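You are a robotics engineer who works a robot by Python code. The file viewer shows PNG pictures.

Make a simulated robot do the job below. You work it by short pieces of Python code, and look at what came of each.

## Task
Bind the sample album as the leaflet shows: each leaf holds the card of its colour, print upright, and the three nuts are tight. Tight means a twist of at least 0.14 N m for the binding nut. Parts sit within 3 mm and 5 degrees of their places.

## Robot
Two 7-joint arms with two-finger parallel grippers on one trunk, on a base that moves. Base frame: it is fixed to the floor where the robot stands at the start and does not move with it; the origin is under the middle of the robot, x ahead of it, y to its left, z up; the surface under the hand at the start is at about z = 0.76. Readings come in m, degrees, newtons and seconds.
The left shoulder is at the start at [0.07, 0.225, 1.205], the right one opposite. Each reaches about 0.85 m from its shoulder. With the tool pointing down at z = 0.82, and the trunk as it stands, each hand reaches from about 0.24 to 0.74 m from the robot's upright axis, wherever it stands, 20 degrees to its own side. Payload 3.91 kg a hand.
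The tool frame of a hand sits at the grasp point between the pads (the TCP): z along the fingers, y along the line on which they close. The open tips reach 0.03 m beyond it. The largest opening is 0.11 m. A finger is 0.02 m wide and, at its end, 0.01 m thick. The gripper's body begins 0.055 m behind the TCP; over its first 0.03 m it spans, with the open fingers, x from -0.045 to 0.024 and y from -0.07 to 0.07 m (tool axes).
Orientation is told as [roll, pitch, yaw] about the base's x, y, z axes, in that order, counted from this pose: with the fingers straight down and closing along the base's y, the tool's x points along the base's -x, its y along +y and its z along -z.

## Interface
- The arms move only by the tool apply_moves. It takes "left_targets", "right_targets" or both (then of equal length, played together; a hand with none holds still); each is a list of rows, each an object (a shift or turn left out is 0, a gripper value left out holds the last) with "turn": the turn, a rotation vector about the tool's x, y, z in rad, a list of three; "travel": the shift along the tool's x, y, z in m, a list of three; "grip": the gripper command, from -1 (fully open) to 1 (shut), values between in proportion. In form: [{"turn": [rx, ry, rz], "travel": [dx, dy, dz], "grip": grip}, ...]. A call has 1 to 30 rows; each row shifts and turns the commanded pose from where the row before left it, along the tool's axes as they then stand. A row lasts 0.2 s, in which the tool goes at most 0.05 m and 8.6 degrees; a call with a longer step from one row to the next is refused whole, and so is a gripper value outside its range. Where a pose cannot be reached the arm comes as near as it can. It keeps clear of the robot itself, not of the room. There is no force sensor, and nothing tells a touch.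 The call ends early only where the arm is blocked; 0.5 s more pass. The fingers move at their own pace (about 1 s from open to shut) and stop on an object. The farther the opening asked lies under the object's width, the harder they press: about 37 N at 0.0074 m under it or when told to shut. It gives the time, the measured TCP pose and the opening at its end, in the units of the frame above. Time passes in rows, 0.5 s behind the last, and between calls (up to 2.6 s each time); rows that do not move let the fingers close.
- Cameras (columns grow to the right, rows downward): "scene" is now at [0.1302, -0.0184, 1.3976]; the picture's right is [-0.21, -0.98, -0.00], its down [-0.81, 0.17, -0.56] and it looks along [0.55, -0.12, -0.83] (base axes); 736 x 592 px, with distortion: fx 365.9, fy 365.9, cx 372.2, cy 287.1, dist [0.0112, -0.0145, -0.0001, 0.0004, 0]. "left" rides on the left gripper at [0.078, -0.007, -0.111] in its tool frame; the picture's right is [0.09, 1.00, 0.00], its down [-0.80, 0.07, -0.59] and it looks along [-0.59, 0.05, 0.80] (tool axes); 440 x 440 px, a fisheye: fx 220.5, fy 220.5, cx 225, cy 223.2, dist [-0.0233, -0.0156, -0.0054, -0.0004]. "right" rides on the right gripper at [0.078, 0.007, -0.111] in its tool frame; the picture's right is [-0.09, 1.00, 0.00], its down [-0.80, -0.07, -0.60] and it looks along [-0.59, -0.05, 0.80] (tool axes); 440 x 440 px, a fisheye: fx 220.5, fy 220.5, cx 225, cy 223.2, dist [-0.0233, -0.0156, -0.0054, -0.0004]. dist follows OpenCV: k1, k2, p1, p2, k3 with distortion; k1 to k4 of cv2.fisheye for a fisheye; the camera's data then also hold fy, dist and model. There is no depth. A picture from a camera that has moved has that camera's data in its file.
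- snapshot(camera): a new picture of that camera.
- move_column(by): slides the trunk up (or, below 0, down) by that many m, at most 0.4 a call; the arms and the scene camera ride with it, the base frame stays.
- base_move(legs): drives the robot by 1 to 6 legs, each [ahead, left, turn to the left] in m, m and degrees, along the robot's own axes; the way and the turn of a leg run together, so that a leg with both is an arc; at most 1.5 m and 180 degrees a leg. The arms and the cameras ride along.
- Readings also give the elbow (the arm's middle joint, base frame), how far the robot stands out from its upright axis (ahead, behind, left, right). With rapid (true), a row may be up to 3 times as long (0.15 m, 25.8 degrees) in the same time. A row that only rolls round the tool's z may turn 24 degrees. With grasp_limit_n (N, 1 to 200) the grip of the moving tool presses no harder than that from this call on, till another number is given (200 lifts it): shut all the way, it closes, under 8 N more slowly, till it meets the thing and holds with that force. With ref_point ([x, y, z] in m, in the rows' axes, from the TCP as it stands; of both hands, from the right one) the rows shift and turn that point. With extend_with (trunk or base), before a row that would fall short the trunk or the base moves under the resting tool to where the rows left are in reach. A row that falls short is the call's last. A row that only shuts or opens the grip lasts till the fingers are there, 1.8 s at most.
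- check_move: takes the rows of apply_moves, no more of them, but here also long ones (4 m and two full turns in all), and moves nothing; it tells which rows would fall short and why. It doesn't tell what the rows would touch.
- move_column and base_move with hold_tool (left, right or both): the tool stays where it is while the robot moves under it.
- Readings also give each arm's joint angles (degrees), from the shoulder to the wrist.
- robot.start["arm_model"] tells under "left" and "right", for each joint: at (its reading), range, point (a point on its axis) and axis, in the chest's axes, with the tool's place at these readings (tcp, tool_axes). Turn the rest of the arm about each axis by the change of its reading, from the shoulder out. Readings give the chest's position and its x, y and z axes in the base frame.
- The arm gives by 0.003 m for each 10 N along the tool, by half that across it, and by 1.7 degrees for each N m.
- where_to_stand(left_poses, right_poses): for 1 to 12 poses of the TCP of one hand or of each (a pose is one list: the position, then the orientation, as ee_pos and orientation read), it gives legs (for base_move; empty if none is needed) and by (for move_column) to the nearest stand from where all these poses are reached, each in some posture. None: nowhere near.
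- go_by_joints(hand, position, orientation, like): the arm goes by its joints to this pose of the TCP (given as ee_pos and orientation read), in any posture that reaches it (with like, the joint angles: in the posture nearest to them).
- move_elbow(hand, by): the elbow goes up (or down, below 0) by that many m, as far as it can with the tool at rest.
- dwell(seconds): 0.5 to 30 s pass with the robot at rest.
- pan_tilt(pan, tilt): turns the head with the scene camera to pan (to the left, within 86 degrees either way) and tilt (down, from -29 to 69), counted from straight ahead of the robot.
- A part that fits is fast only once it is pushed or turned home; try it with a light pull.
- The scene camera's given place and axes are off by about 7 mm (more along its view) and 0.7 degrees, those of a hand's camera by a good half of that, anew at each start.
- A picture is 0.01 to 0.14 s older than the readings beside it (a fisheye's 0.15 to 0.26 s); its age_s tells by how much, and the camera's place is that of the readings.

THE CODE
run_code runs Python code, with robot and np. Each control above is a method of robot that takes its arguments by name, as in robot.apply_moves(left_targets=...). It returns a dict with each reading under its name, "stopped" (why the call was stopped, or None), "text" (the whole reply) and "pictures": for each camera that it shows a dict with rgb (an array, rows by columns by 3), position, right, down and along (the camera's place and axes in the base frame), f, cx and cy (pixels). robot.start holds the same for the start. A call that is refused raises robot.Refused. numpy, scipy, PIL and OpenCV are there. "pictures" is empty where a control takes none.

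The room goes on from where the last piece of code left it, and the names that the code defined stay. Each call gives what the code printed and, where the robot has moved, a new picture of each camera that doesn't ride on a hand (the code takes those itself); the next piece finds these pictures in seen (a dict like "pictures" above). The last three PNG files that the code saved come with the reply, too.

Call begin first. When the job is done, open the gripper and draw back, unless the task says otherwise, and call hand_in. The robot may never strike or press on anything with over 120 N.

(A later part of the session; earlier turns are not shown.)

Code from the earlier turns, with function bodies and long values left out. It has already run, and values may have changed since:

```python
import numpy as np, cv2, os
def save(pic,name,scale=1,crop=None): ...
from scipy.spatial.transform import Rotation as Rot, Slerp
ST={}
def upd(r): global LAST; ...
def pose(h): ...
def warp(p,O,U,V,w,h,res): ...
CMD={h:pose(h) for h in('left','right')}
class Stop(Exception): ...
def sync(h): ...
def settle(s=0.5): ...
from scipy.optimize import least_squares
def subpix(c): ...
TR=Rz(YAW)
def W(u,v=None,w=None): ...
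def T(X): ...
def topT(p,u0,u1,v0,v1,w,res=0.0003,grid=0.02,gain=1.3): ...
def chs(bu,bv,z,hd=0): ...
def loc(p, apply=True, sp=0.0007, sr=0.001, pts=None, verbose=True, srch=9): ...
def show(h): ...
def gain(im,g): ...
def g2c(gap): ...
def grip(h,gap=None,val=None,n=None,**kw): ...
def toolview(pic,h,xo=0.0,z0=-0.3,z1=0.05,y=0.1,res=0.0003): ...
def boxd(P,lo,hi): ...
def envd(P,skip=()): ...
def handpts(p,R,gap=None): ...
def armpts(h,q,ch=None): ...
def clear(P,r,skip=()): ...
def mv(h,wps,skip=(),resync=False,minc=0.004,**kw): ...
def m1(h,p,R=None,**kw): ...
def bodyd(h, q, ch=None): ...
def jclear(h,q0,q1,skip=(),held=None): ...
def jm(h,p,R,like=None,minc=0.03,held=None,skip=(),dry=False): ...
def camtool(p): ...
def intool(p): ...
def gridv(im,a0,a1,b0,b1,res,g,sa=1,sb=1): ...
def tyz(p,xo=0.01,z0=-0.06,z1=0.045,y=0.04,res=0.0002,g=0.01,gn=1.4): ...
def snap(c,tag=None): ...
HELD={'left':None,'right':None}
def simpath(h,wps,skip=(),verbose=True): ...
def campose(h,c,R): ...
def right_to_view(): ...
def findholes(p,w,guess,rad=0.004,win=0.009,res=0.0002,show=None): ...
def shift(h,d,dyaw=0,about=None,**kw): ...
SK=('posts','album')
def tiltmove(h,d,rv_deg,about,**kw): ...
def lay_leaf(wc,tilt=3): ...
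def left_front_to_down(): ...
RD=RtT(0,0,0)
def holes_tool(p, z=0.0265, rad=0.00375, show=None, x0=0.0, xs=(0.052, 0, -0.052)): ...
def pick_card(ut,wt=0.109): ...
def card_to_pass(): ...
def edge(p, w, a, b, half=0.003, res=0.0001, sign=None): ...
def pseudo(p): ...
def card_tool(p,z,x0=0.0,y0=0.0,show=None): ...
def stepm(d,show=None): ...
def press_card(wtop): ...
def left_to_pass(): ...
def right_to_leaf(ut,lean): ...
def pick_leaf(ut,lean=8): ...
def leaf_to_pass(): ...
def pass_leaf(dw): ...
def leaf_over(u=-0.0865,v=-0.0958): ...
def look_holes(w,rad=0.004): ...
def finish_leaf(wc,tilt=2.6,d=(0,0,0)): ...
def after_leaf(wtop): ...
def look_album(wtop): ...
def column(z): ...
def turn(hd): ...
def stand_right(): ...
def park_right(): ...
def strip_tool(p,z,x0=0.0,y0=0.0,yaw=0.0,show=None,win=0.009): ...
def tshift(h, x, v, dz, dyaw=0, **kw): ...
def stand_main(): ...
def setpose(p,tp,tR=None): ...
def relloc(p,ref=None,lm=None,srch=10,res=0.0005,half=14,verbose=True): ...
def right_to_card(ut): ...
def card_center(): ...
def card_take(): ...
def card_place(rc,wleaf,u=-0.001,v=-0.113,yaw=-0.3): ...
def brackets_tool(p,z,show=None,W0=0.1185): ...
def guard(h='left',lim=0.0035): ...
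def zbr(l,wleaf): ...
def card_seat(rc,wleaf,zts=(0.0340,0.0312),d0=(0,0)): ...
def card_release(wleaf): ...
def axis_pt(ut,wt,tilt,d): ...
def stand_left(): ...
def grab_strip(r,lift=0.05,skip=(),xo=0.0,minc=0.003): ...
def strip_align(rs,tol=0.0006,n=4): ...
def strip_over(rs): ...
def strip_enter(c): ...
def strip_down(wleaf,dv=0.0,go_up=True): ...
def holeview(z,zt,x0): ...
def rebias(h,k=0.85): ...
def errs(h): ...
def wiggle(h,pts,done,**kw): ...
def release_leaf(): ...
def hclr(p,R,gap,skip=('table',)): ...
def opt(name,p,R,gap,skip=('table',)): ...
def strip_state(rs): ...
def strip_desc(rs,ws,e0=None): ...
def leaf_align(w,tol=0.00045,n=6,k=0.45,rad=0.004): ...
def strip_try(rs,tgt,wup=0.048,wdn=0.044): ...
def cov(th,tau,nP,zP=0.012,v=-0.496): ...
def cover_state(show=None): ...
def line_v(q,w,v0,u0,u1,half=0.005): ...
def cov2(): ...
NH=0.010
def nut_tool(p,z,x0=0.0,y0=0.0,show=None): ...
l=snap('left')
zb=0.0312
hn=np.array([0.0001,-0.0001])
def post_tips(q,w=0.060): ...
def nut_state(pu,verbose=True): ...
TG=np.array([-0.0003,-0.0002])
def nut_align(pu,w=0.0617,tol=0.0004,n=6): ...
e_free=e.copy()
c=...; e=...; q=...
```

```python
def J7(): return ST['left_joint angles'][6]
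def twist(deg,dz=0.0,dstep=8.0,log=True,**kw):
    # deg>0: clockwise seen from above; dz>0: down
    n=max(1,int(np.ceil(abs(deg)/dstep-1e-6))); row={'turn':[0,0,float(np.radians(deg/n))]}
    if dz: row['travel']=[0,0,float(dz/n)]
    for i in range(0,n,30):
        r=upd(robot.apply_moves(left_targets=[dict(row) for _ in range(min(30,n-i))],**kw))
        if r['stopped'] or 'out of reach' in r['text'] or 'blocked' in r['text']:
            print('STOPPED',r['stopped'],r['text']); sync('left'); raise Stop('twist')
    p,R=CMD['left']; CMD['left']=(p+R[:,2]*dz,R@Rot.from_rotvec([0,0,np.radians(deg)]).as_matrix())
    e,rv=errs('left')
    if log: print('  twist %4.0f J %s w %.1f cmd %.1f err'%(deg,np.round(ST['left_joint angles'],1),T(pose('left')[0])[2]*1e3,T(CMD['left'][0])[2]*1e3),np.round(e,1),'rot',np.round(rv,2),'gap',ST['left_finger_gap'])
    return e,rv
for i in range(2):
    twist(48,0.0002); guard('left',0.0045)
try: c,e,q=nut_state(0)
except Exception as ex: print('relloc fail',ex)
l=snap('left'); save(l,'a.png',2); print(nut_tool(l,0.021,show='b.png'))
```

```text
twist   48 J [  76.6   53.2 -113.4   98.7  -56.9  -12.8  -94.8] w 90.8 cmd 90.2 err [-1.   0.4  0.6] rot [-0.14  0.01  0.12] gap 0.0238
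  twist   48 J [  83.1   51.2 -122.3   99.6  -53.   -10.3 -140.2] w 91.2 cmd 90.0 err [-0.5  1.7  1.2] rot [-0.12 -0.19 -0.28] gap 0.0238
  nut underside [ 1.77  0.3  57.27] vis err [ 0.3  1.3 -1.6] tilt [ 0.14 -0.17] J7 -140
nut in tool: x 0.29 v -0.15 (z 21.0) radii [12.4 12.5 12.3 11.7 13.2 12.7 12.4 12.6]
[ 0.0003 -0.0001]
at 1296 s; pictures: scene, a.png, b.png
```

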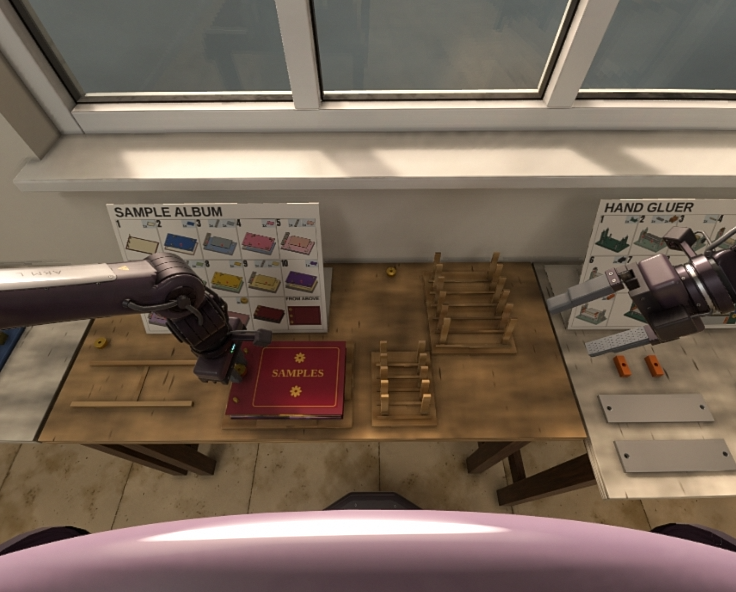

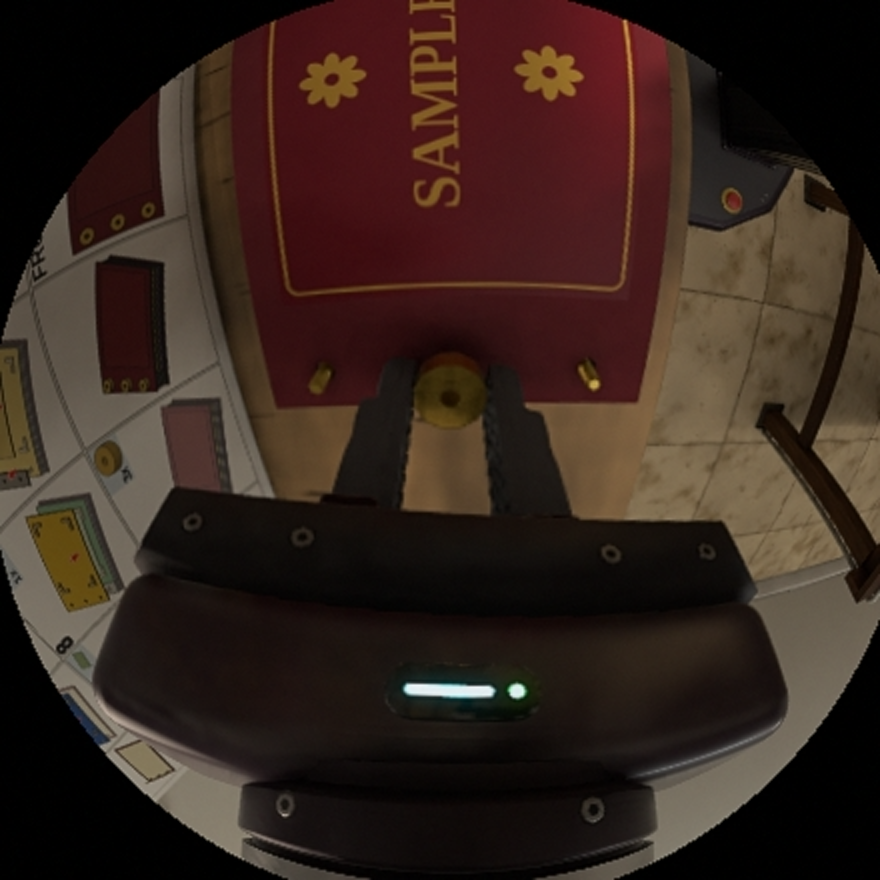

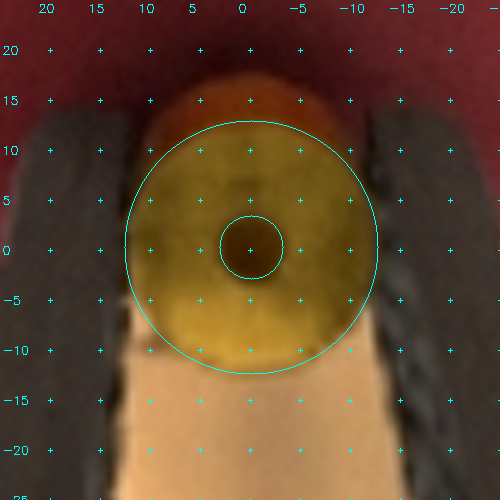

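```python
q=pseudo(l); hd=np.degrees(np.arctan2(*(l['tR'][:,0]@TR)[1::-1])); print('heading',hd)
z=T(l['tp'])[2]-0.060
ims=[]
for pu in (0.052,-0.052):
    x=pu*np.cos(np.radians(hd)); y=-pu*np.sin(np.radians(hd)); print(x,y,z)
    ims.append(topT(q,x-0.012,x+0.012,y-0.012,y+0.012,0.1-z,res=0.00005,grid=0.004,gain=2))
save(np.hstack(ims),'b.png')
```

```text
heading -96.19620894308429
-0.005612545954816119 0.05169622160182576 0.031013270677477098
0.005612545954816119 -0.05169622160182576 0.031013270677477098
at 1296 s; pictures: b.png
```

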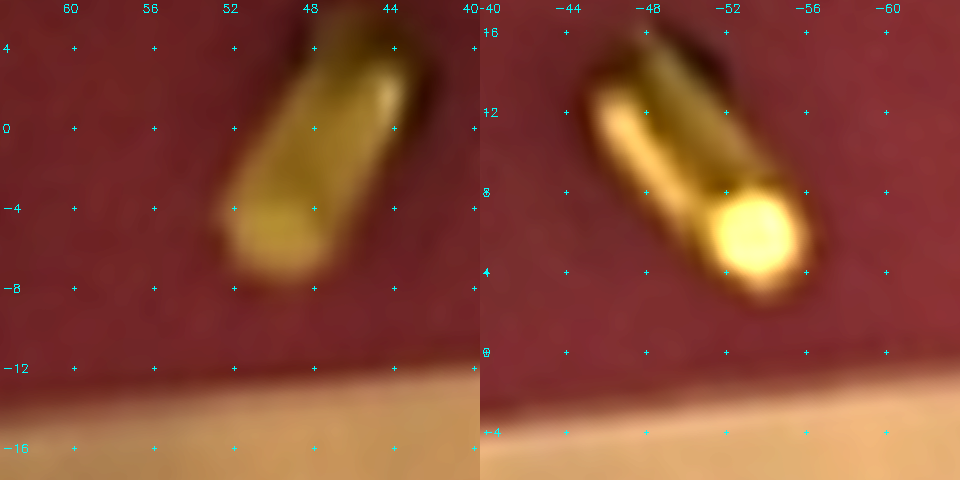

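```python
from scipy.spatial import ConvexHull
from scipy.optimize import minimize
def goldmask(im):
    im=im.astype(np.float32); r=im[...,0]; g=im[...,1]
    return np.clip((g/(r+8)-0.42)/0.2,0,1)
def cyl_mask(q,c,rad,w0,w1,wp,x0,y0,half,res):
    # silhouette of an upright cylinder (table frame) on the plane w=wp, patch centred at (x0,y0); rows: -u, cols: -v
    cam=T(q['position']); a=np.linspace(0,2*np.pi,36,endpoint=False); P=[]
    for w in (w0,w1):
        k=(cam[2]-wp)/(cam[2]-w); P.append(cam[:2]+(np.c_[c[0]+rad*np.cos(a),c[1]+rad*np.sin(a)]-cam[:2])*k)
    P=np.vstack(P); P=P[ConvexHull(P).vertices]; n=int(round(2*half/res))
    pts=np.c_[(y0+half-P[:,1])/res,(x0+half-P[:,0])/res]
    m=np.zeros((n,n),np.uint8); cv2.fillConvexPoly(m,np.round(pts*16).astype(np.int32),255,cv2.LINE_AA,4); return m.astype(np.float32)/255
def post_obs(q,pu,rad=0.003,w0=0.046,w1=0.060,half=0.016,res=0.0002,srch=20):
    wp=(w0+w1)/2; im=warp(q,W(pu+half+srch*res,half+srch*res,wp),-TR[:,1],-TR[:,0],2*half+2*srch*res,2*half+2*srch*res,res)
    g=goldmask(im); m=cv2.GaussianBlur(cyl_mask(q,(pu,0),rad,w0,w1,wp,pu,0,half,res),(0,0),1.5)
    wt=cv2.dilate((m>0.1).astype(np.uint8),np.ones((25,25),np.uint8)).astype(np.float32)
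    ker=(m-(m*wt).sum()/wt.sum())*wt
    cc=cv2.matchTemplate(g,ker,cv2.TM_CCORR)/(ker*m).sum(); s=subpix(cc)
    if s is None: return None
    du=-(s[1]-srch)*res; dv=-(s[0]-srch)*res
    vis=gain(im,1.5).copy(); cs,_=cv2.findContours((m>0.5).astype(np.uint8),cv2.RETR_EXTERNAL,cv2.CHAIN_APPROX_NONE)
    vis=cv2.resize(vis,None,fx=2,fy=2,interpolation=cv2.INTER_CUBIC); cv2.polylines(vis,[np.round((cs[0]+[s[0],s[1]])*2+0.5).astype(np.int32)],True,(0,255,255),1)
    return np.array([pu+du,dv,wp]),s[2],vis
def postloc(l,pus,show=None,wsig=0.0012):
    # returns the picture with its pose corrected (translation only) by the free posts
    q=l
    for it in range(2):
        ob=[post_obs(q,pu) for pu in pus]; cam=T(q['position'])
        def f(d):
            r=[]
            for pu,(X,s,_) in zip(pus,ob):
                ray=X-cam; c2=cam+d; P=c2+ray*(X[2]-c2[2])/ray[2]; r+=list((P[:2]-[pu,0])/0.0002)
            return np.r_[r,(d[2]+T(q['tp'])[2]-T(l['tp'])[2])/wsig]
        s=least_squares(f,np.zeros(3),x_scale=1e-3); q=setpose(q,q['tp']+TR@s.x,q['tR'])
    if show: save(np.hstack([o[2] for o in ob]),show)
    return q,[round(o[1],2) for o in ob],np.round(s.fun[:-1]*0.2,2)
def nut_state2(pu,pus,show=None,verbose=True):
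    settle(); l=snap('left'); q,sc,res=postloc(l,pus,show)
    c=T(q['tp']+q['tR']@np.array([hn[0],-hn[1],zb]))-[pu,0,0]; e=(T(q['tp'])-T(CMD['left'][0]))*1e3
    if verbose: print('  nut underside',np.round(c*1e3,2),'vis err',np.round(e,1),'reading',np.round(T(l['tp'])*1e3,1),'score',sc,'res',res,'J7 %.0f'%J7())
    return c,e,q
hn=np.array([0.0002,-0.0001])
c,e,q=nut_state2(0,(0.052,-0.052),'b.png')
shift('left',(0,0,0.0035),step=0.002,skip=SK,minc=-1)
c,e,q=nut_state2(0,(0.052,-0.052),'c.png')
```

```text
nut underside [ 1.74 -0.06 60.24] vis err [0.3 1.  1.4] reading [ 0.9  0.2 91. ] score [np.float32(0.89), np.float32(0.91)] res [-0.02 -0.13  0.02  0.13] J7 -140
left T [ 1.2  0.5 93.6] err [-0.3  1.3  0.1] [-0.  -0.1  0. ] gap 0.0238 J [  83   52 -122  100  -54  -10 -140] clr h62 a167
  nut underside [ 0.95  0.11 62.59] vis err [-0.4  1.1  0.2] reading [ 1.   0.  93.9] score [np.float32(0.89), np.float32(0.91)] res [ 0.01 -0.02 -0.01  0.02] J7 -140
at 1298 s; pictures: scene, b.png, c.png
```

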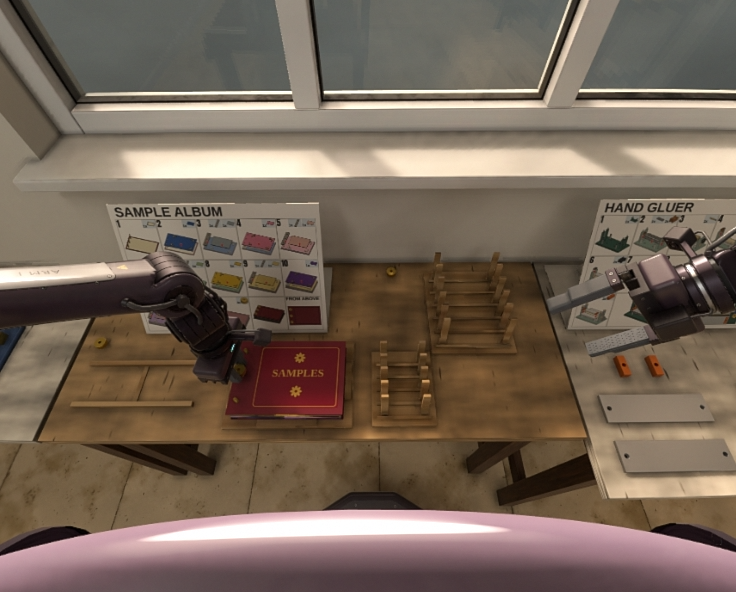

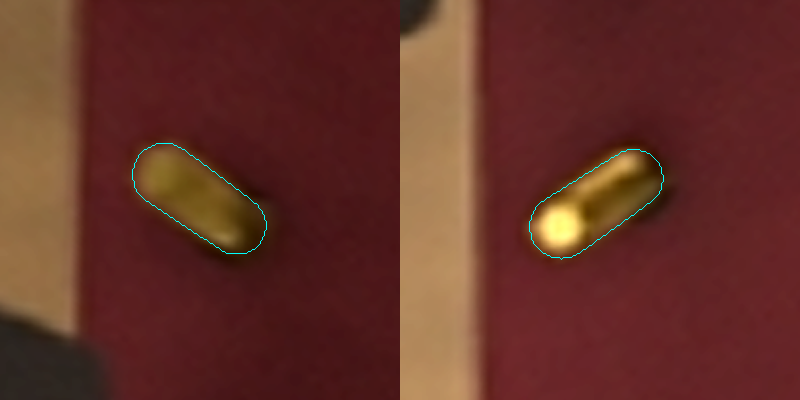

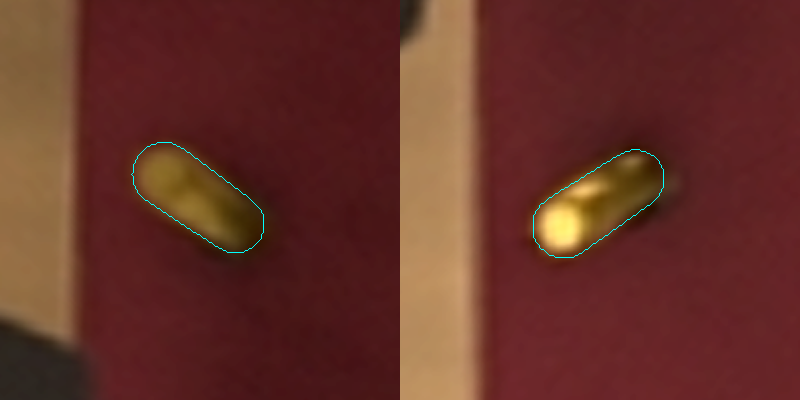

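```python
shift('left',(-0.0007,0,0.0),step=0.002,skip=SK,minc=-1)
for i in range(6):
    twist(-47,dstep=16)
    try: c,e,q=nut_state2(0,(0.052,-0.052),'c.png')
    except Exception as ex: print('fail',ex)
save(snap('left'),'a.png',2)
```

```text
left T [ 1.3  0.3 93.4] err [ 0.6  1.1 -0.1] [-0.  -0.1  0. ] gap 0.0238 J [  83   52 -122  100  -54  -10 -140] clr h62 a167
  twist  -47 J [  77.    53.7 -113.5   99.7  -57.2  -13.3  -95.4] w 93.0 cmd 93.5 err [-0.7  0.3 -0.5] rot [-0.01 -0.14  0.02] gap 0.0238
fail cannot unpack non-iterable NoneType object
  twist  -47 J [  71.8   54.3 -106.5   98.6  -60.3  -15.1  -50.2] w 93.1 cmd 93.5 err [-0.1 -0.  -0.4] rot [ 0.2  -0.01  0.12] gap 0.0238
  nut underside [ 0.49 -0.82 61.38] vis err [-0.4 -0.  -1. ] reading [ 0.6 -0.8 93.7] score [np.float32(0.86), np.float32(0.84)] res [ 0.04 -0.07 -0.04  0.07] J7 -50
  twist  -47 J [  68.3   55.3 -100.8   99.   -63.1  -16.8   -4.3] w 94.6 cmd 93.5 err [-0.5  1.6  1.1] rot [0.28 0.   0.02] gap 0.0238
fail cannot unpack non-iterable NoneType object
  twist  -47 J [ 63.6  55.9 -94.8  98.4 -64.8 -18.2  40.7] w 94.6 cmd 93.5 err [-0.1  0.4  1.1] rot [-0.1  -0.    0.02] gap 0.0238
  nut underside [ 0.29  0.57 63.17] vis err [-0.6  1.1  0.8] reading [ 0.3 -0.2 94.2] score [np.float32(0.9), np.float32(0.9)] res [-0.01 -0.17  0.01  0.17] J7 40
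  twist  -47 J [ 57.7  55.8 -87.1  97.6 -67.6 -20.6  86.1] w 92.4 cmd 93.5 err [ 0.1  1.4 -1.1] rot [-0.01  0.14  0.12] gap 0.0238
fail cannot unpack non-iterable NoneType object
  twist  -47 J [ 54.3  56.  -82.3  97.9 -69.5 -22.1 132.2] w 92.8 cmd 93.5 err [-0.2  1.5 -0.7] rot [0.1  0.01 0.02] gap 0.0238
  nut underside [ 1.11  0.8  60.82] vis err [ 0.6  1.4 -1.5] reading [ 0.8  1.1 93.2] score [np.float32(0.9), np.float32(0.96)] res [ 0.05  0.01 -0.05 -0.01] J7 132
at 1307 s; pictures: scene, c.png, a.png
```

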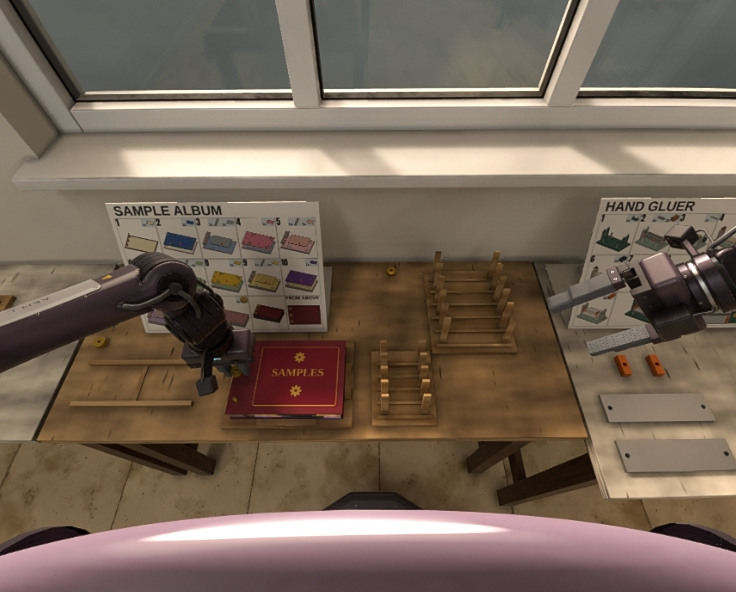

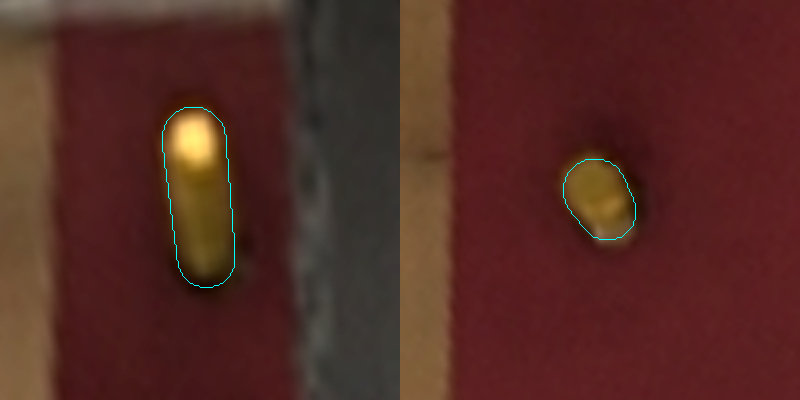

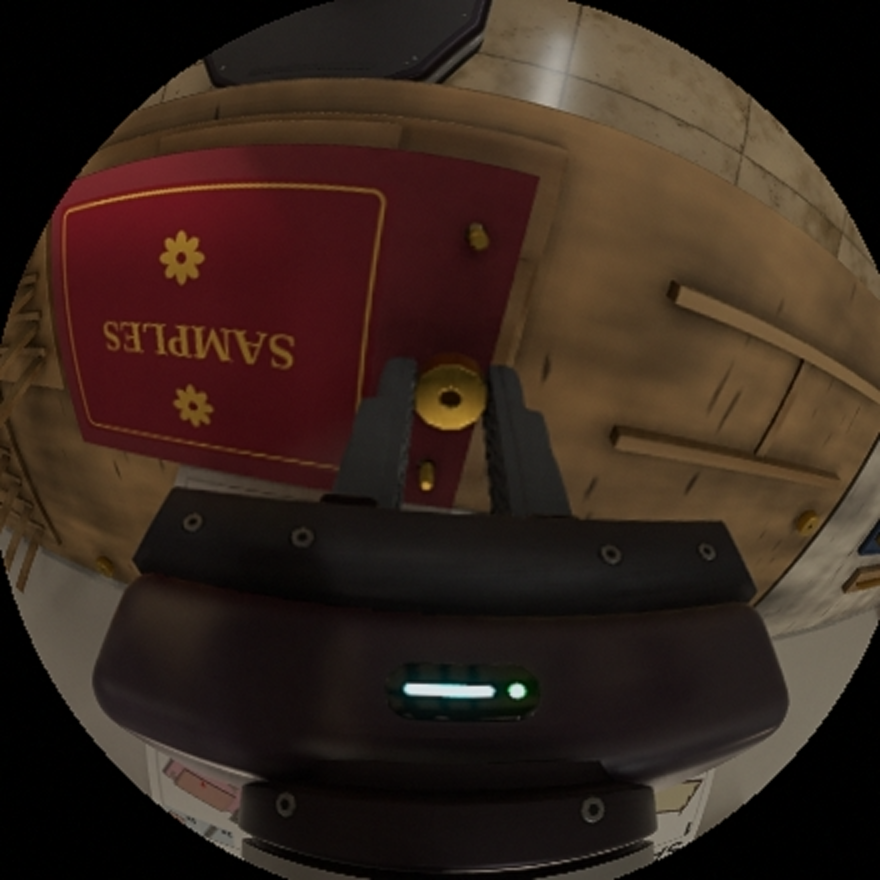

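```python
def nut_align2(pu,pus,w,tol=0.00035,n=7,k=0.5):
    for i in range(n):
        c,e,q=nut_state2(pu,pus,'c.png'); d=-c[:2]
        if np.linalg.norm(d)<tol and abs(c[2]-w)<0.0012: break
        if np.linalg.norm(d)>0.005: raise Stop('off')
        shift('left',(d[0]*k,d[1]*k,(w-c[2])*0.6 if abs(c[2]-w)>0.0007 else 0),step=0.002,skip=SK,minc=-1); guard('left',0.0045)
    return c,e,q
PU2=(0.052,-0.052)
c,e,q=nut_align2(0,PU2,0.061); e_free=e.copy()
for i in range(4):
    shift('left',(-c[0]*0.3,-c[1]*0.3,-0.0011),step=0.001,skip=SK,minc=-1); guard('left',0.0045)
    c,e,q=nut_state2(0,PU2,'c.png')
    if e[2]-e_free[2]>1.3: break
```

```text
nut underside [ 1.23  0.65 60.4 ] vis err [ 0.7  1.3 -1.9] reading [ 0.9  1.  93.2] score [np.float32(0.86), np.float32(0.95)] res [ 0.06  0.14 -0.06 -0.14] J7 132
left T [-0.9 -0.3 93.7] err [-1.1  0.9  0.2] [ 0.1  0.  -0.2] gap 0.0238 J [ 54  56 -82  98 -70 -22 132] clr h62 a166
  nut underside [ 1.16  0.17 60.88] vis err [ 1.2  1.1 -1.5] reading [ 0.1  0.2 94. ] score [np.float32(0.89), np.float32(0.99)] res [ 0.07  0.23 -0.07 -0.23] J7 132
left T [-0.4 -1.  92.9] err [ 0.   0.2 -0.6] [ 0.1  0.  -0.2] gap 0.0238 J [ 54  56 -82  98 -70 -22 132] clr h62 a166
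  nut underside [ 0.13 -0.03 60.74] vis err [ 0.8  1.  -1.6] reading [-0.8 -0.5 93.2] score [np.float32(0.91), np.float32(0.94)] res [ 0.05  0.19 -0.05 -0.19] J7 132
left T [-1.6 -1.2 91.4] err [-1.1 -0.  -1. ] [ 0.1  0.  -0.2] gap 0.0238 J [ 54  56 -82  98 -69 -22 132] clr h61 a164
  nut underside [ 0.35 -0.1  59.02] vis err [ 1.   1.  -2.2] reading [-0.9 -0.7 92. ] score [np.float32(0.91), np.float32(0.95)] res [ 0.07  0.12 -0.07 -0.12] J7 132
left T [-1.6 -1.7 91. ] err [-1.  -0.5 -0.3] [ 0.1  0.  -0.2] gap 0.0238 J [ 54  56 -82  98 -69 -22 132] clr h60 a164
  nut underside [ 0.36 -0.55 58.54] vis err [ 1.1  0.5 -1.6] reading [-1.3 -0.5 91. ] score [np.float32(0.87), np.float32(0.91)] res [ 0.05  0.11 -0.05 -0.11] J7 132
left T [-1.7 -1.6 90.9] err [-1.  -0.6  0.7] [ 0.1  0.  -0.2] gap 0.0238 J [ 54  56 -82  98 -69 -22 132] clr h59 a164
  nut underside [ 0.37 -0.3  58.28] vis err [ 1.2  0.6 -0.8] reading [-1.3 -0.3 91. ] score [np.float32(0.88), np.float32(0.91)] res [ 0.06  0.16 -0.06 -0.16] J7 132
left T [-1.6 -1.4 90.9] err [-0.8 -0.5  1.8] [ 0.  -0.1 -0.2] gap 0.0238 J [ 54  56 -82  98 -69 -22 132] clr h58 a164
  nut underside [ 0.33 -0.32 58.25] vis err [1.3 0.5 0.3] reading [-1.3 -0.3 91. ] score [np.float32(0.85), np.float32(0.93)] res [ 0.06  0.13 -0.06 -0.13] J7 132
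at 1314 s; pictures: scene, c.png
```

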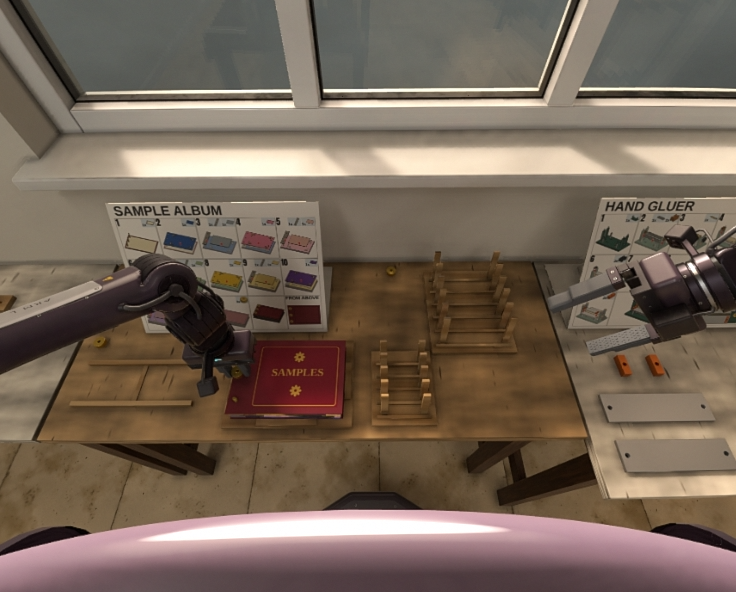

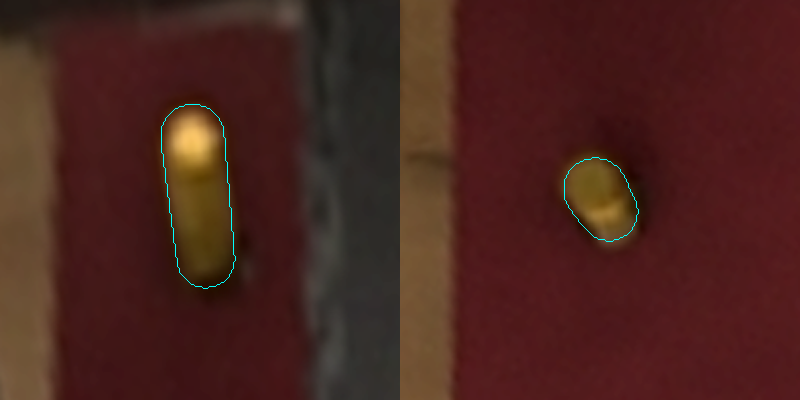

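```python
twist(48,0.0); guard('left',0.0045)
twist(48,0.0); guard('left',0.0045)
c,e,q=nut_state2(0,PU2,'c.png')
if np.linalg.norm(c[:2])<0.0012:
    twist(45,0.0); guard('left',0.0045); twist(45,0.0); guard('left',0.0045)
    c,e,q=nut_state2(0,PU2,'c.png')
print(nut_tool(snap('left'),0.021,show='b.png'))
```

```text
twist   48 J [ 57.9  56.1 -88.1  98.1 -66.5 -20.9  85.1] w 91.1 cmd 89.1 err [-0.4  0.5  2. ] rot [ 0.09 -0.35  0.12] gap 0.0238
  twist   48 J [ 62.9  55.7 -94.6  98.3 -64.6 -19.   38.7] w 91.6 cmd 89.1 err [-1.  -0.2  2.5] rot [ 0.3  -0.2  -0.08] gap 0.0238
  nut underside [-1.05 -0.52 60.38] vis err [-0.5  0.   2.4] reading [-2.  -1.2 91.3] score [np.float32(0.89), np.float32(0.9)] res [-0.01 -0.02  0.01  0.02] J7 39
  twist   45 J [  67.8   55.1 -101.4   98.3  -61.8  -16.5   -4.7] w 88.2 cmd 89.1 err [-1.3 -0.7 -0.9] rot [-0.    0.14  0.32] gap 0.0238
  twist   45 J [  73.3   54.4 -108.6   99.4  -59.2  -14.9  -47.5] w 87.9 cmd 89.1 err [-0.  -0.2 -1.2] rot [ 0.3  -0.2   0.12] gap 0.0238
  nut underside [-2.23 -0.87 57.07] vis err [-1.7  0.  -0.9] reading [-1.2 -1.3 88.7] score [np.float32(0.8), np.float32(0.83)] res [ 0.02 -0.05 -0.02  0.05] J7 -47
nut in tool: x 0.47 v 0.03 (z 21.0) radii [12.8 12.1 12.1 12.5 12.8 12.8 12.3 12.2]
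[0.0005 0.    ]
at 1321 s; pictures: scene, c.png, b.png
```

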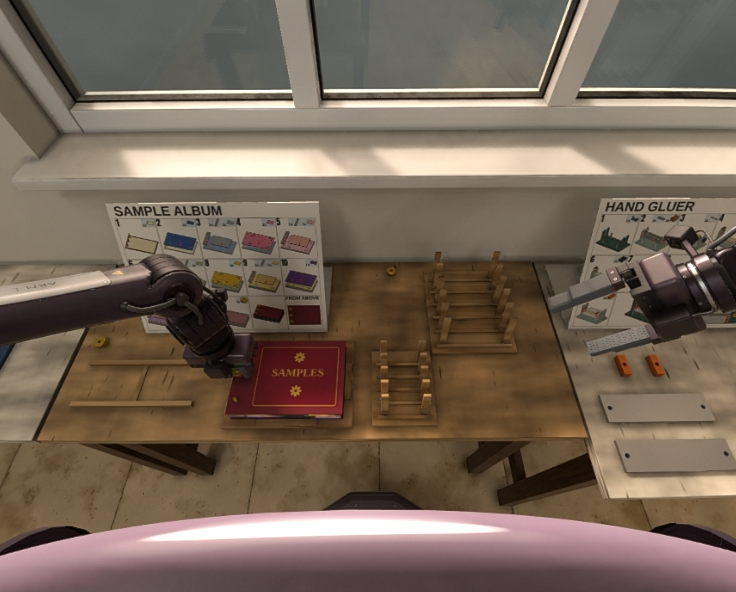

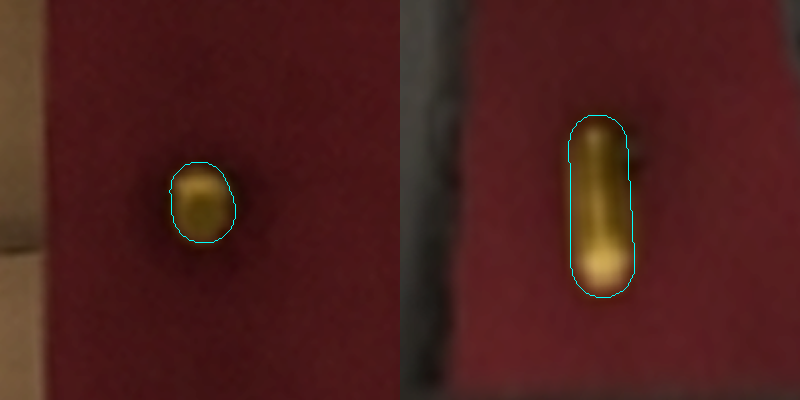

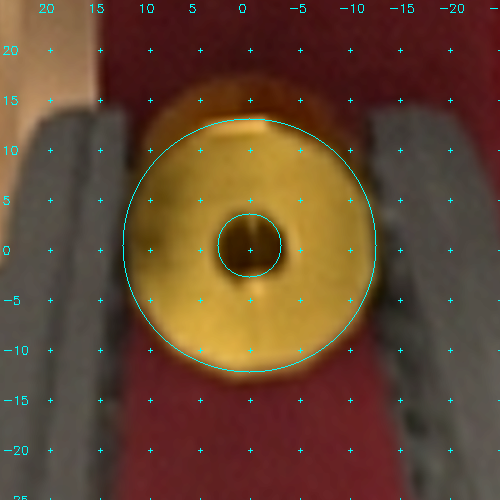

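```python
c,e,q=nut_state(0); save(post_tips(q),'b.png')
for i in range(3):
    shift('left',(0.0003,0.0002,-0.0012),step=0.001,skip=SK,minc=-1); guard('left',0.0045)
    c,e,q=nut_state(0); c2,e2,q2=nut_state2(0,PU2,'c.png')
    if e[2]>0: break
save(q,'a.png',4,(160,130,290,260))
```

```text
nut underside [-2.61 -0.92 56.76] vis err [-2.1  0.  -1.2] tilt [0.16 0.13] J7 -47
left T [-1.7 -0.5 88.5] err [-1.2  0.2  0.6] [ 0.2 -0.1  0.3] gap 0.0238 J [  73   54 -109   99  -59  -15  -48] clr h57 a160
  nut underside [-2.27 -0.18 56.06] vis err [-2.   0.6 -0.7] tilt [0.15 0.11] J7 -48
  nut underside [-1.89 -0.06 56.6 ] vis err [-1.7  0.7 -0.1] reading [-1.5 -0.9 88.7] score [np.float32(0.85), np.float32(0.84)] res [ 0.04 -0.02 -0.04  0.02] J7 -48
left T [-1.3 -0.8 87.7] err [-1.1 -0.3  1. ] [ 0.2 -0.2  0.3] gap 0.0238 J [  73   54 -109   99  -59  -15  -48] clr h56 a159
  nut underside [-2.34  0.1  54.95] vis err [-2.4  0.6 -0.6] tilt [0.2  0.09] J7 -48
  nut underside [-1.84  0.27 55.74] vis err [-1.9  0.8  0.2] reading [-1.7  0.1 87.6] score [np.float32(0.84), np.float32(0.81)] res [ 0.03 -0.03 -0.03  0.03] J7 -48
left T [-1.8  0.  84.3] err [-1.9  0.3 -1.2] [ 0.2 -0.1  0.3] gap 0.0238 J [  73   54 -109   99  -59  -15  -48] clr h54 a157
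  nut underside [-2.09  0.2  53.27] vis err [-2.4  0.6 -1.1] tilt [0.11 0.03] J7 -48
  nut underside [-1.99  0.18 53.79] vis err [-2.4  0.5 -0.6] reading [-1.8  0.2 85.1] score [np.float32(0.81), np.float32(0.8)] res [ 0.   -0.16 -0.    0.16] J7 -48
at 1328 s; pictures: scene, b.png, c.png, a.png
```

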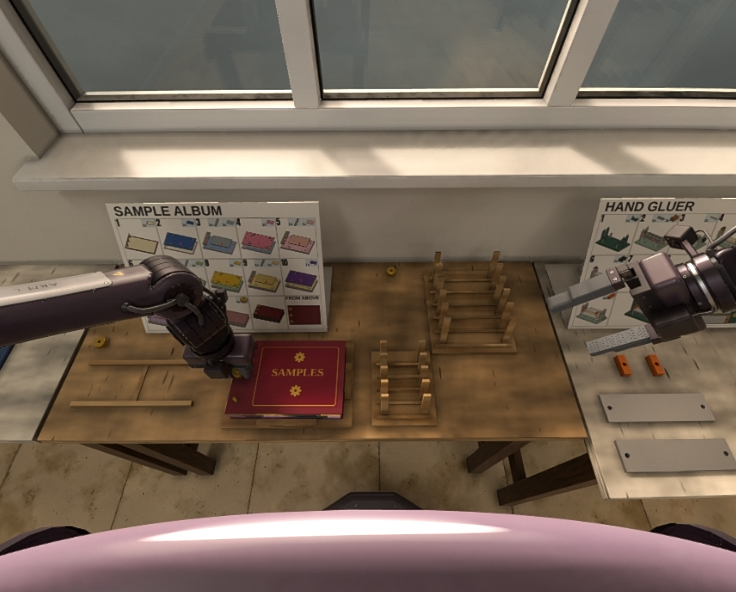

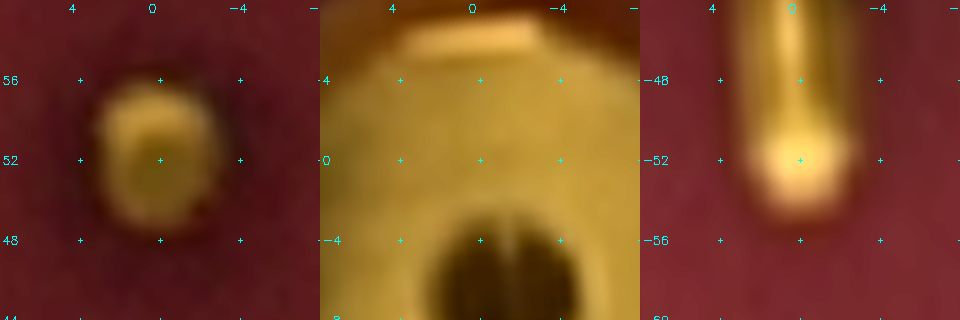

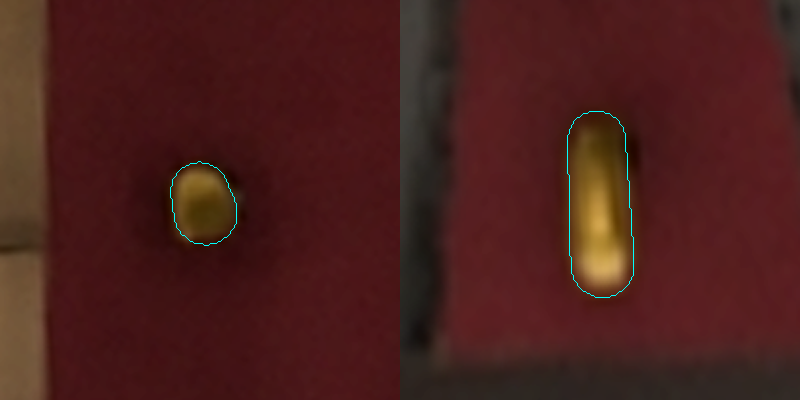

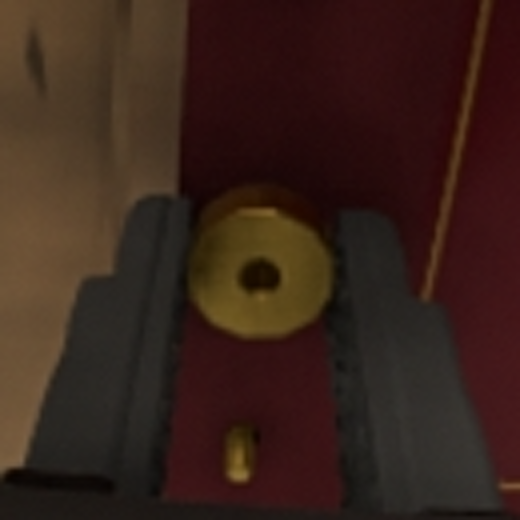

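```python
for i in range(5):
    shift('left',(0.0002,0.0,-0.0012),step=0.001,skip=SK,minc=-1); guard('left',0.0045)
    c,e,q=nut_state(0)
    if e[2]>0.1: break
c2,e2,q2=nut_state2(0,PU2,'c.png')
save(q,'a.png',6,(185,160,265,240)); print(nut_tool(snap('left'),0.021,show='b.png'))
```

```text
left T [-0.6 -0.8 83. ] err [-0.9 -0.5 -1.3] [ 0.2 -0.1  0.2] gap 0.0237 J [  73   54 -109   98  -58  -15  -48] clr h53 a155
  nut underside [-2.09  0.16 51.38] vis err [-2.7  0.6 -1.8] tilt [ 0.11 -0.02] J7 -48
left T [-0.6 -0.8 83. ] err [-1.1 -0.5 -0.1] [ 0.2 -0.1  0.2] gap 0.0237 J [  73   54 -109   98  -58  -15  -48] clr h52 a155
  nut underside [-2.03  0.08 51.34] vis err [-2.8  0.5 -0.6] tilt [0.08 0.05] J7 -48
left T [-0.6 -0.8 82.9] err [-1.3 -0.5  1. ] [ 0.2 -0.1  0.3] gap 0.0237 J [  73   54 -109   98  -58  -15  -48] clr h51 a155
  nut underside [-2.05  0.08 51.3 ] vis err [-3.   0.5  0.6] tilt [0.09 0.06] J7 -48
  nut underside [-2.39 -0.22 51.87] vis err [-3.3  0.1  1.1] reading [-0.7 -0.4 83.1] score [np.float32(0.77), np.float32(0.84)] res [ 0.   -0.13 -0.    0.13] J7 -48
nut in tool: x 0.34 v -0.12 (z 21.0) radii [12.9 12.3 12.2 12.6 12.8 12.8 12.2 12.1]
[ 0.0003 -0.0001]
at 1331 s; pictures: scene, c.png, a.png, b.png
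```

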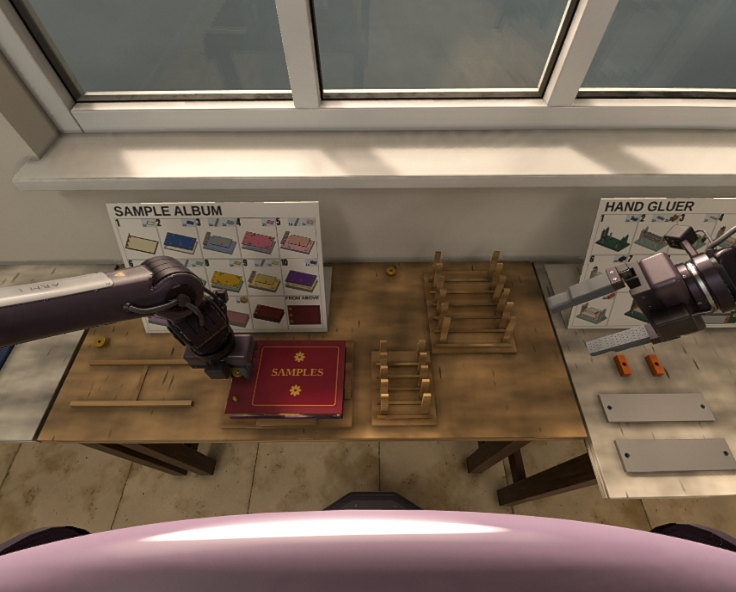

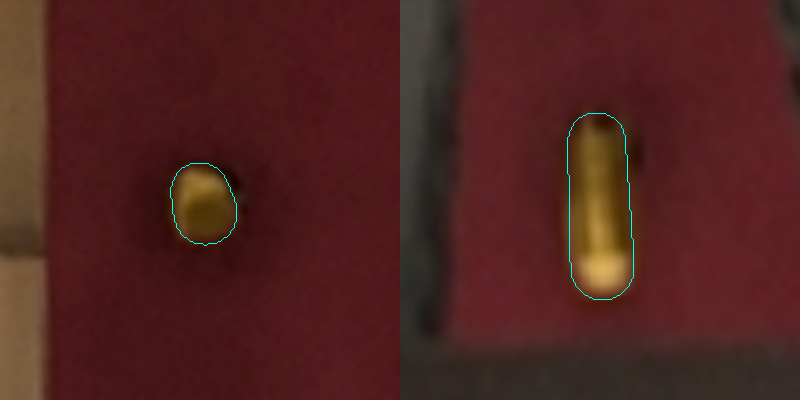

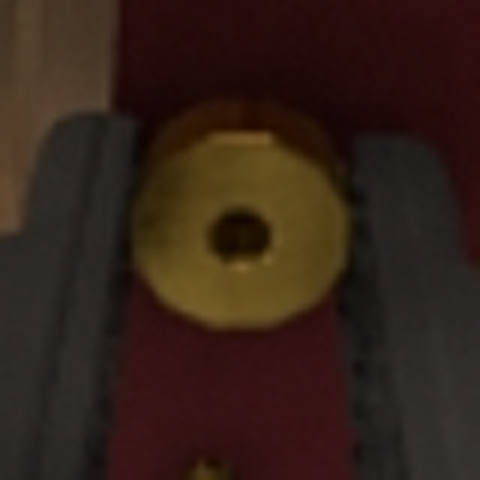

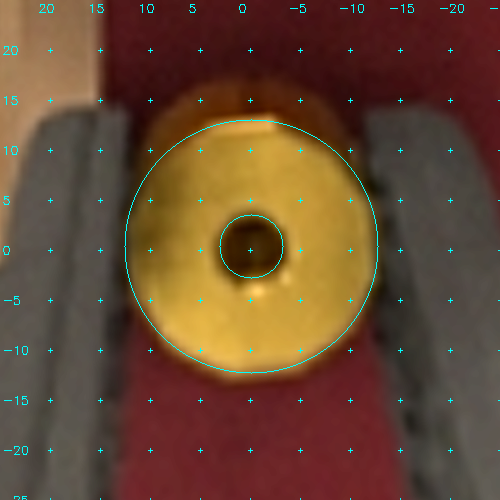

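```python
shift('left',(-0.0013,0.0,0.0),step=0.001,skip=SK,minc=-1)
for i in range(2):
    twist(46,0.0002); guard('left',0.0045)
c2,e2,q2=nut_state2(0,PU2,'c.png')
l=snap('left'); save(l,'a.png',6,(185,160,265,240)); print(nut_tool(l,0.021,show='b.png'))
```

```text
left T [-0.7 -0.8 82.9] err [-0.1 -0.5  1. ] [ 0.1 -0.2  0.3] gap 0.0237 J [  73   54 -109   98  -58  -15  -48] clr h51 a157
  twist   46 J [  78.2   52.9 -116.3   99.   -55.2  -12.6  -92.1] w 83.1 cmd 81.7 err [0.3 1.3 1.4] rot [ 0.07 -0.35  0.22] gap 0.0237
  twist   46 J [  82.7   50.9 -122.7   99.3  -52.5  -10.9 -135.8] w 82.5 cmd 81.5 err [1.1 2.3 1. ] rot [ 0.39 -0.31  0.22] gap 0.0237
  nut underside [ 0.11  1.94 52.19] vis err [0.7 2.2 1.9] reading [ 0.3  2.  83.1] score [np.float32(0.82), np.float32(0.94)] res [-0.01 -0.12  0.01  0.12] J7 -136
nut in tool: x 0.27 v -0.21 (z 21.0) radii [11.9 12.2 12.4 12.6 11.8 13.1 12.2 12.3]
[ 0.0003 -0.0002]
at 1335 s; pictures: scene, c.png, a.png, b.png
```

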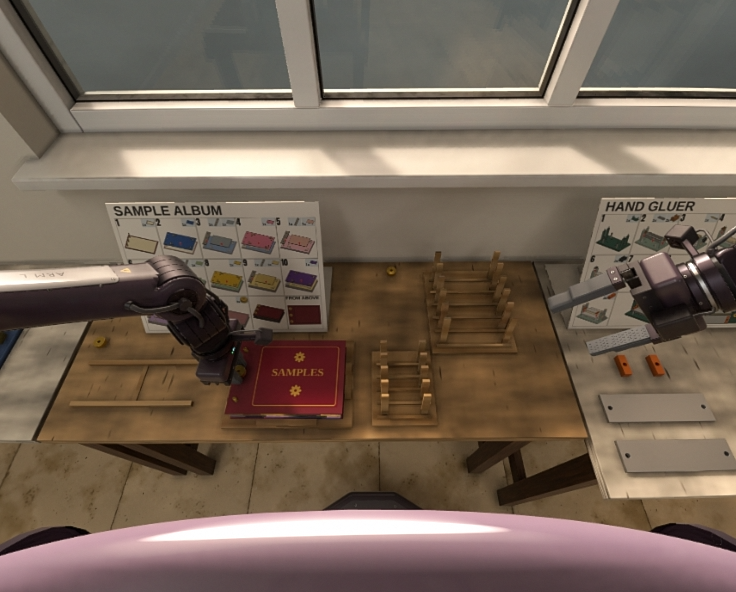

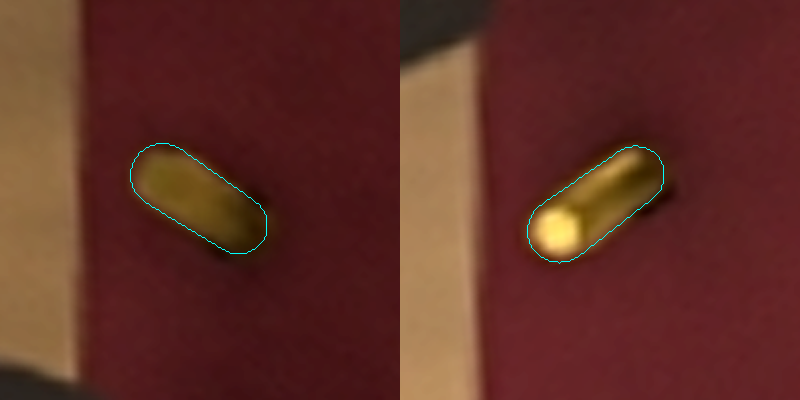

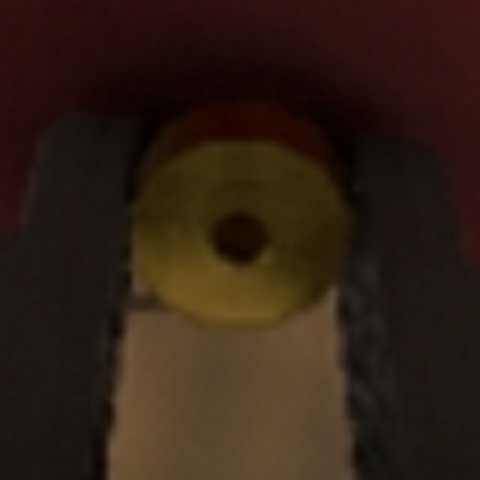

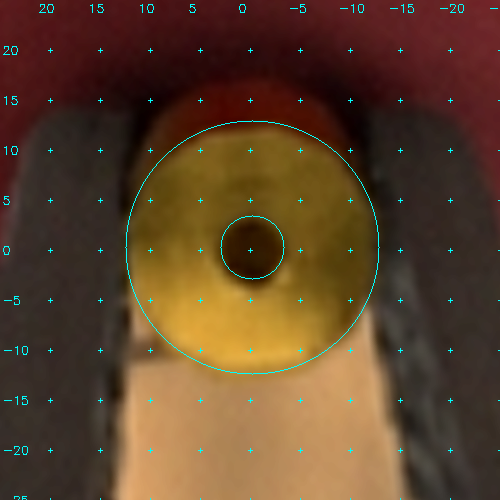

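```python
NH=0.014
def tcp_state(pu,pus,show='c.png',verbose=True):
    settle(); l=snap('left'); q,sc,res=postloc(l,pus,show)
    c=T(q['tp']+q['tR']@np.array([0,0,0.024]))-[pu,0,-0.024]; e=(T(q['tp'])-T(CMD['left'][0]))*1e3
    if verbose: print('  tool axis',np.round(c*1e3,2),'vis err',np.round(e,1),'reading',np.round(T(l['tp'])*1e3,1),'score',np.round(sc,2),'J7 %.0f'%J7())
    return c,e,q
def nut_height(q,pu,w0):
    # height of the nut's top from where its hole is seen, the hole being on the post's axis
    h=findholes(q,w0,[(pu,0)],rad=0.0031,win=0.0085,show='b.png')[0]; cam=T(q['position']); d=np.array([pu,0])-cam[:2]
    k=((h-cam[:2])@d)/(d@d); w=cam[2]-(cam[2]-w0)/k; lat=np.cross(d/np.linalg.norm(d),h-cam[:2]) if False else (d[0]*(h-cam[:2])[1]-d[1]*(h-cam[:2])[0])/np.linalg.norm(d)
    print('  nut top at w %.2f (side offset %.2f)'%(w*1e3,lat*1e3)); return w
grip('left',0.034,n=2); HELD['left']=None
shift('left',(0.0003,0,0.0015),step=0.002,skip=SK,minc=-1)
c,e,q=tcp_state(0,PU2); nut_height(q,0,0.066); save(q,'a.png',6,(185,160,265,240))
```

```text
left gap 0.0337 None
left T [-1.1  0.3 82.8] err [-0.8  0.6 -0.2] [-0.2 -0.2  0.3] gap 0.0337 J [  83   51 -123  100  -52  -11 -136] clr h53 a157
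  tool axis [-1.9   1.38 83.82] vis err [-1.7  1.7  0.8] reading [-0.8  0.8 82.8] score [0.72 0.88] J7 -136
  nut top at w 65.32 (side offset -0.11)
at 1338 s; pictures: scene, c.png, b.png, a.png
```

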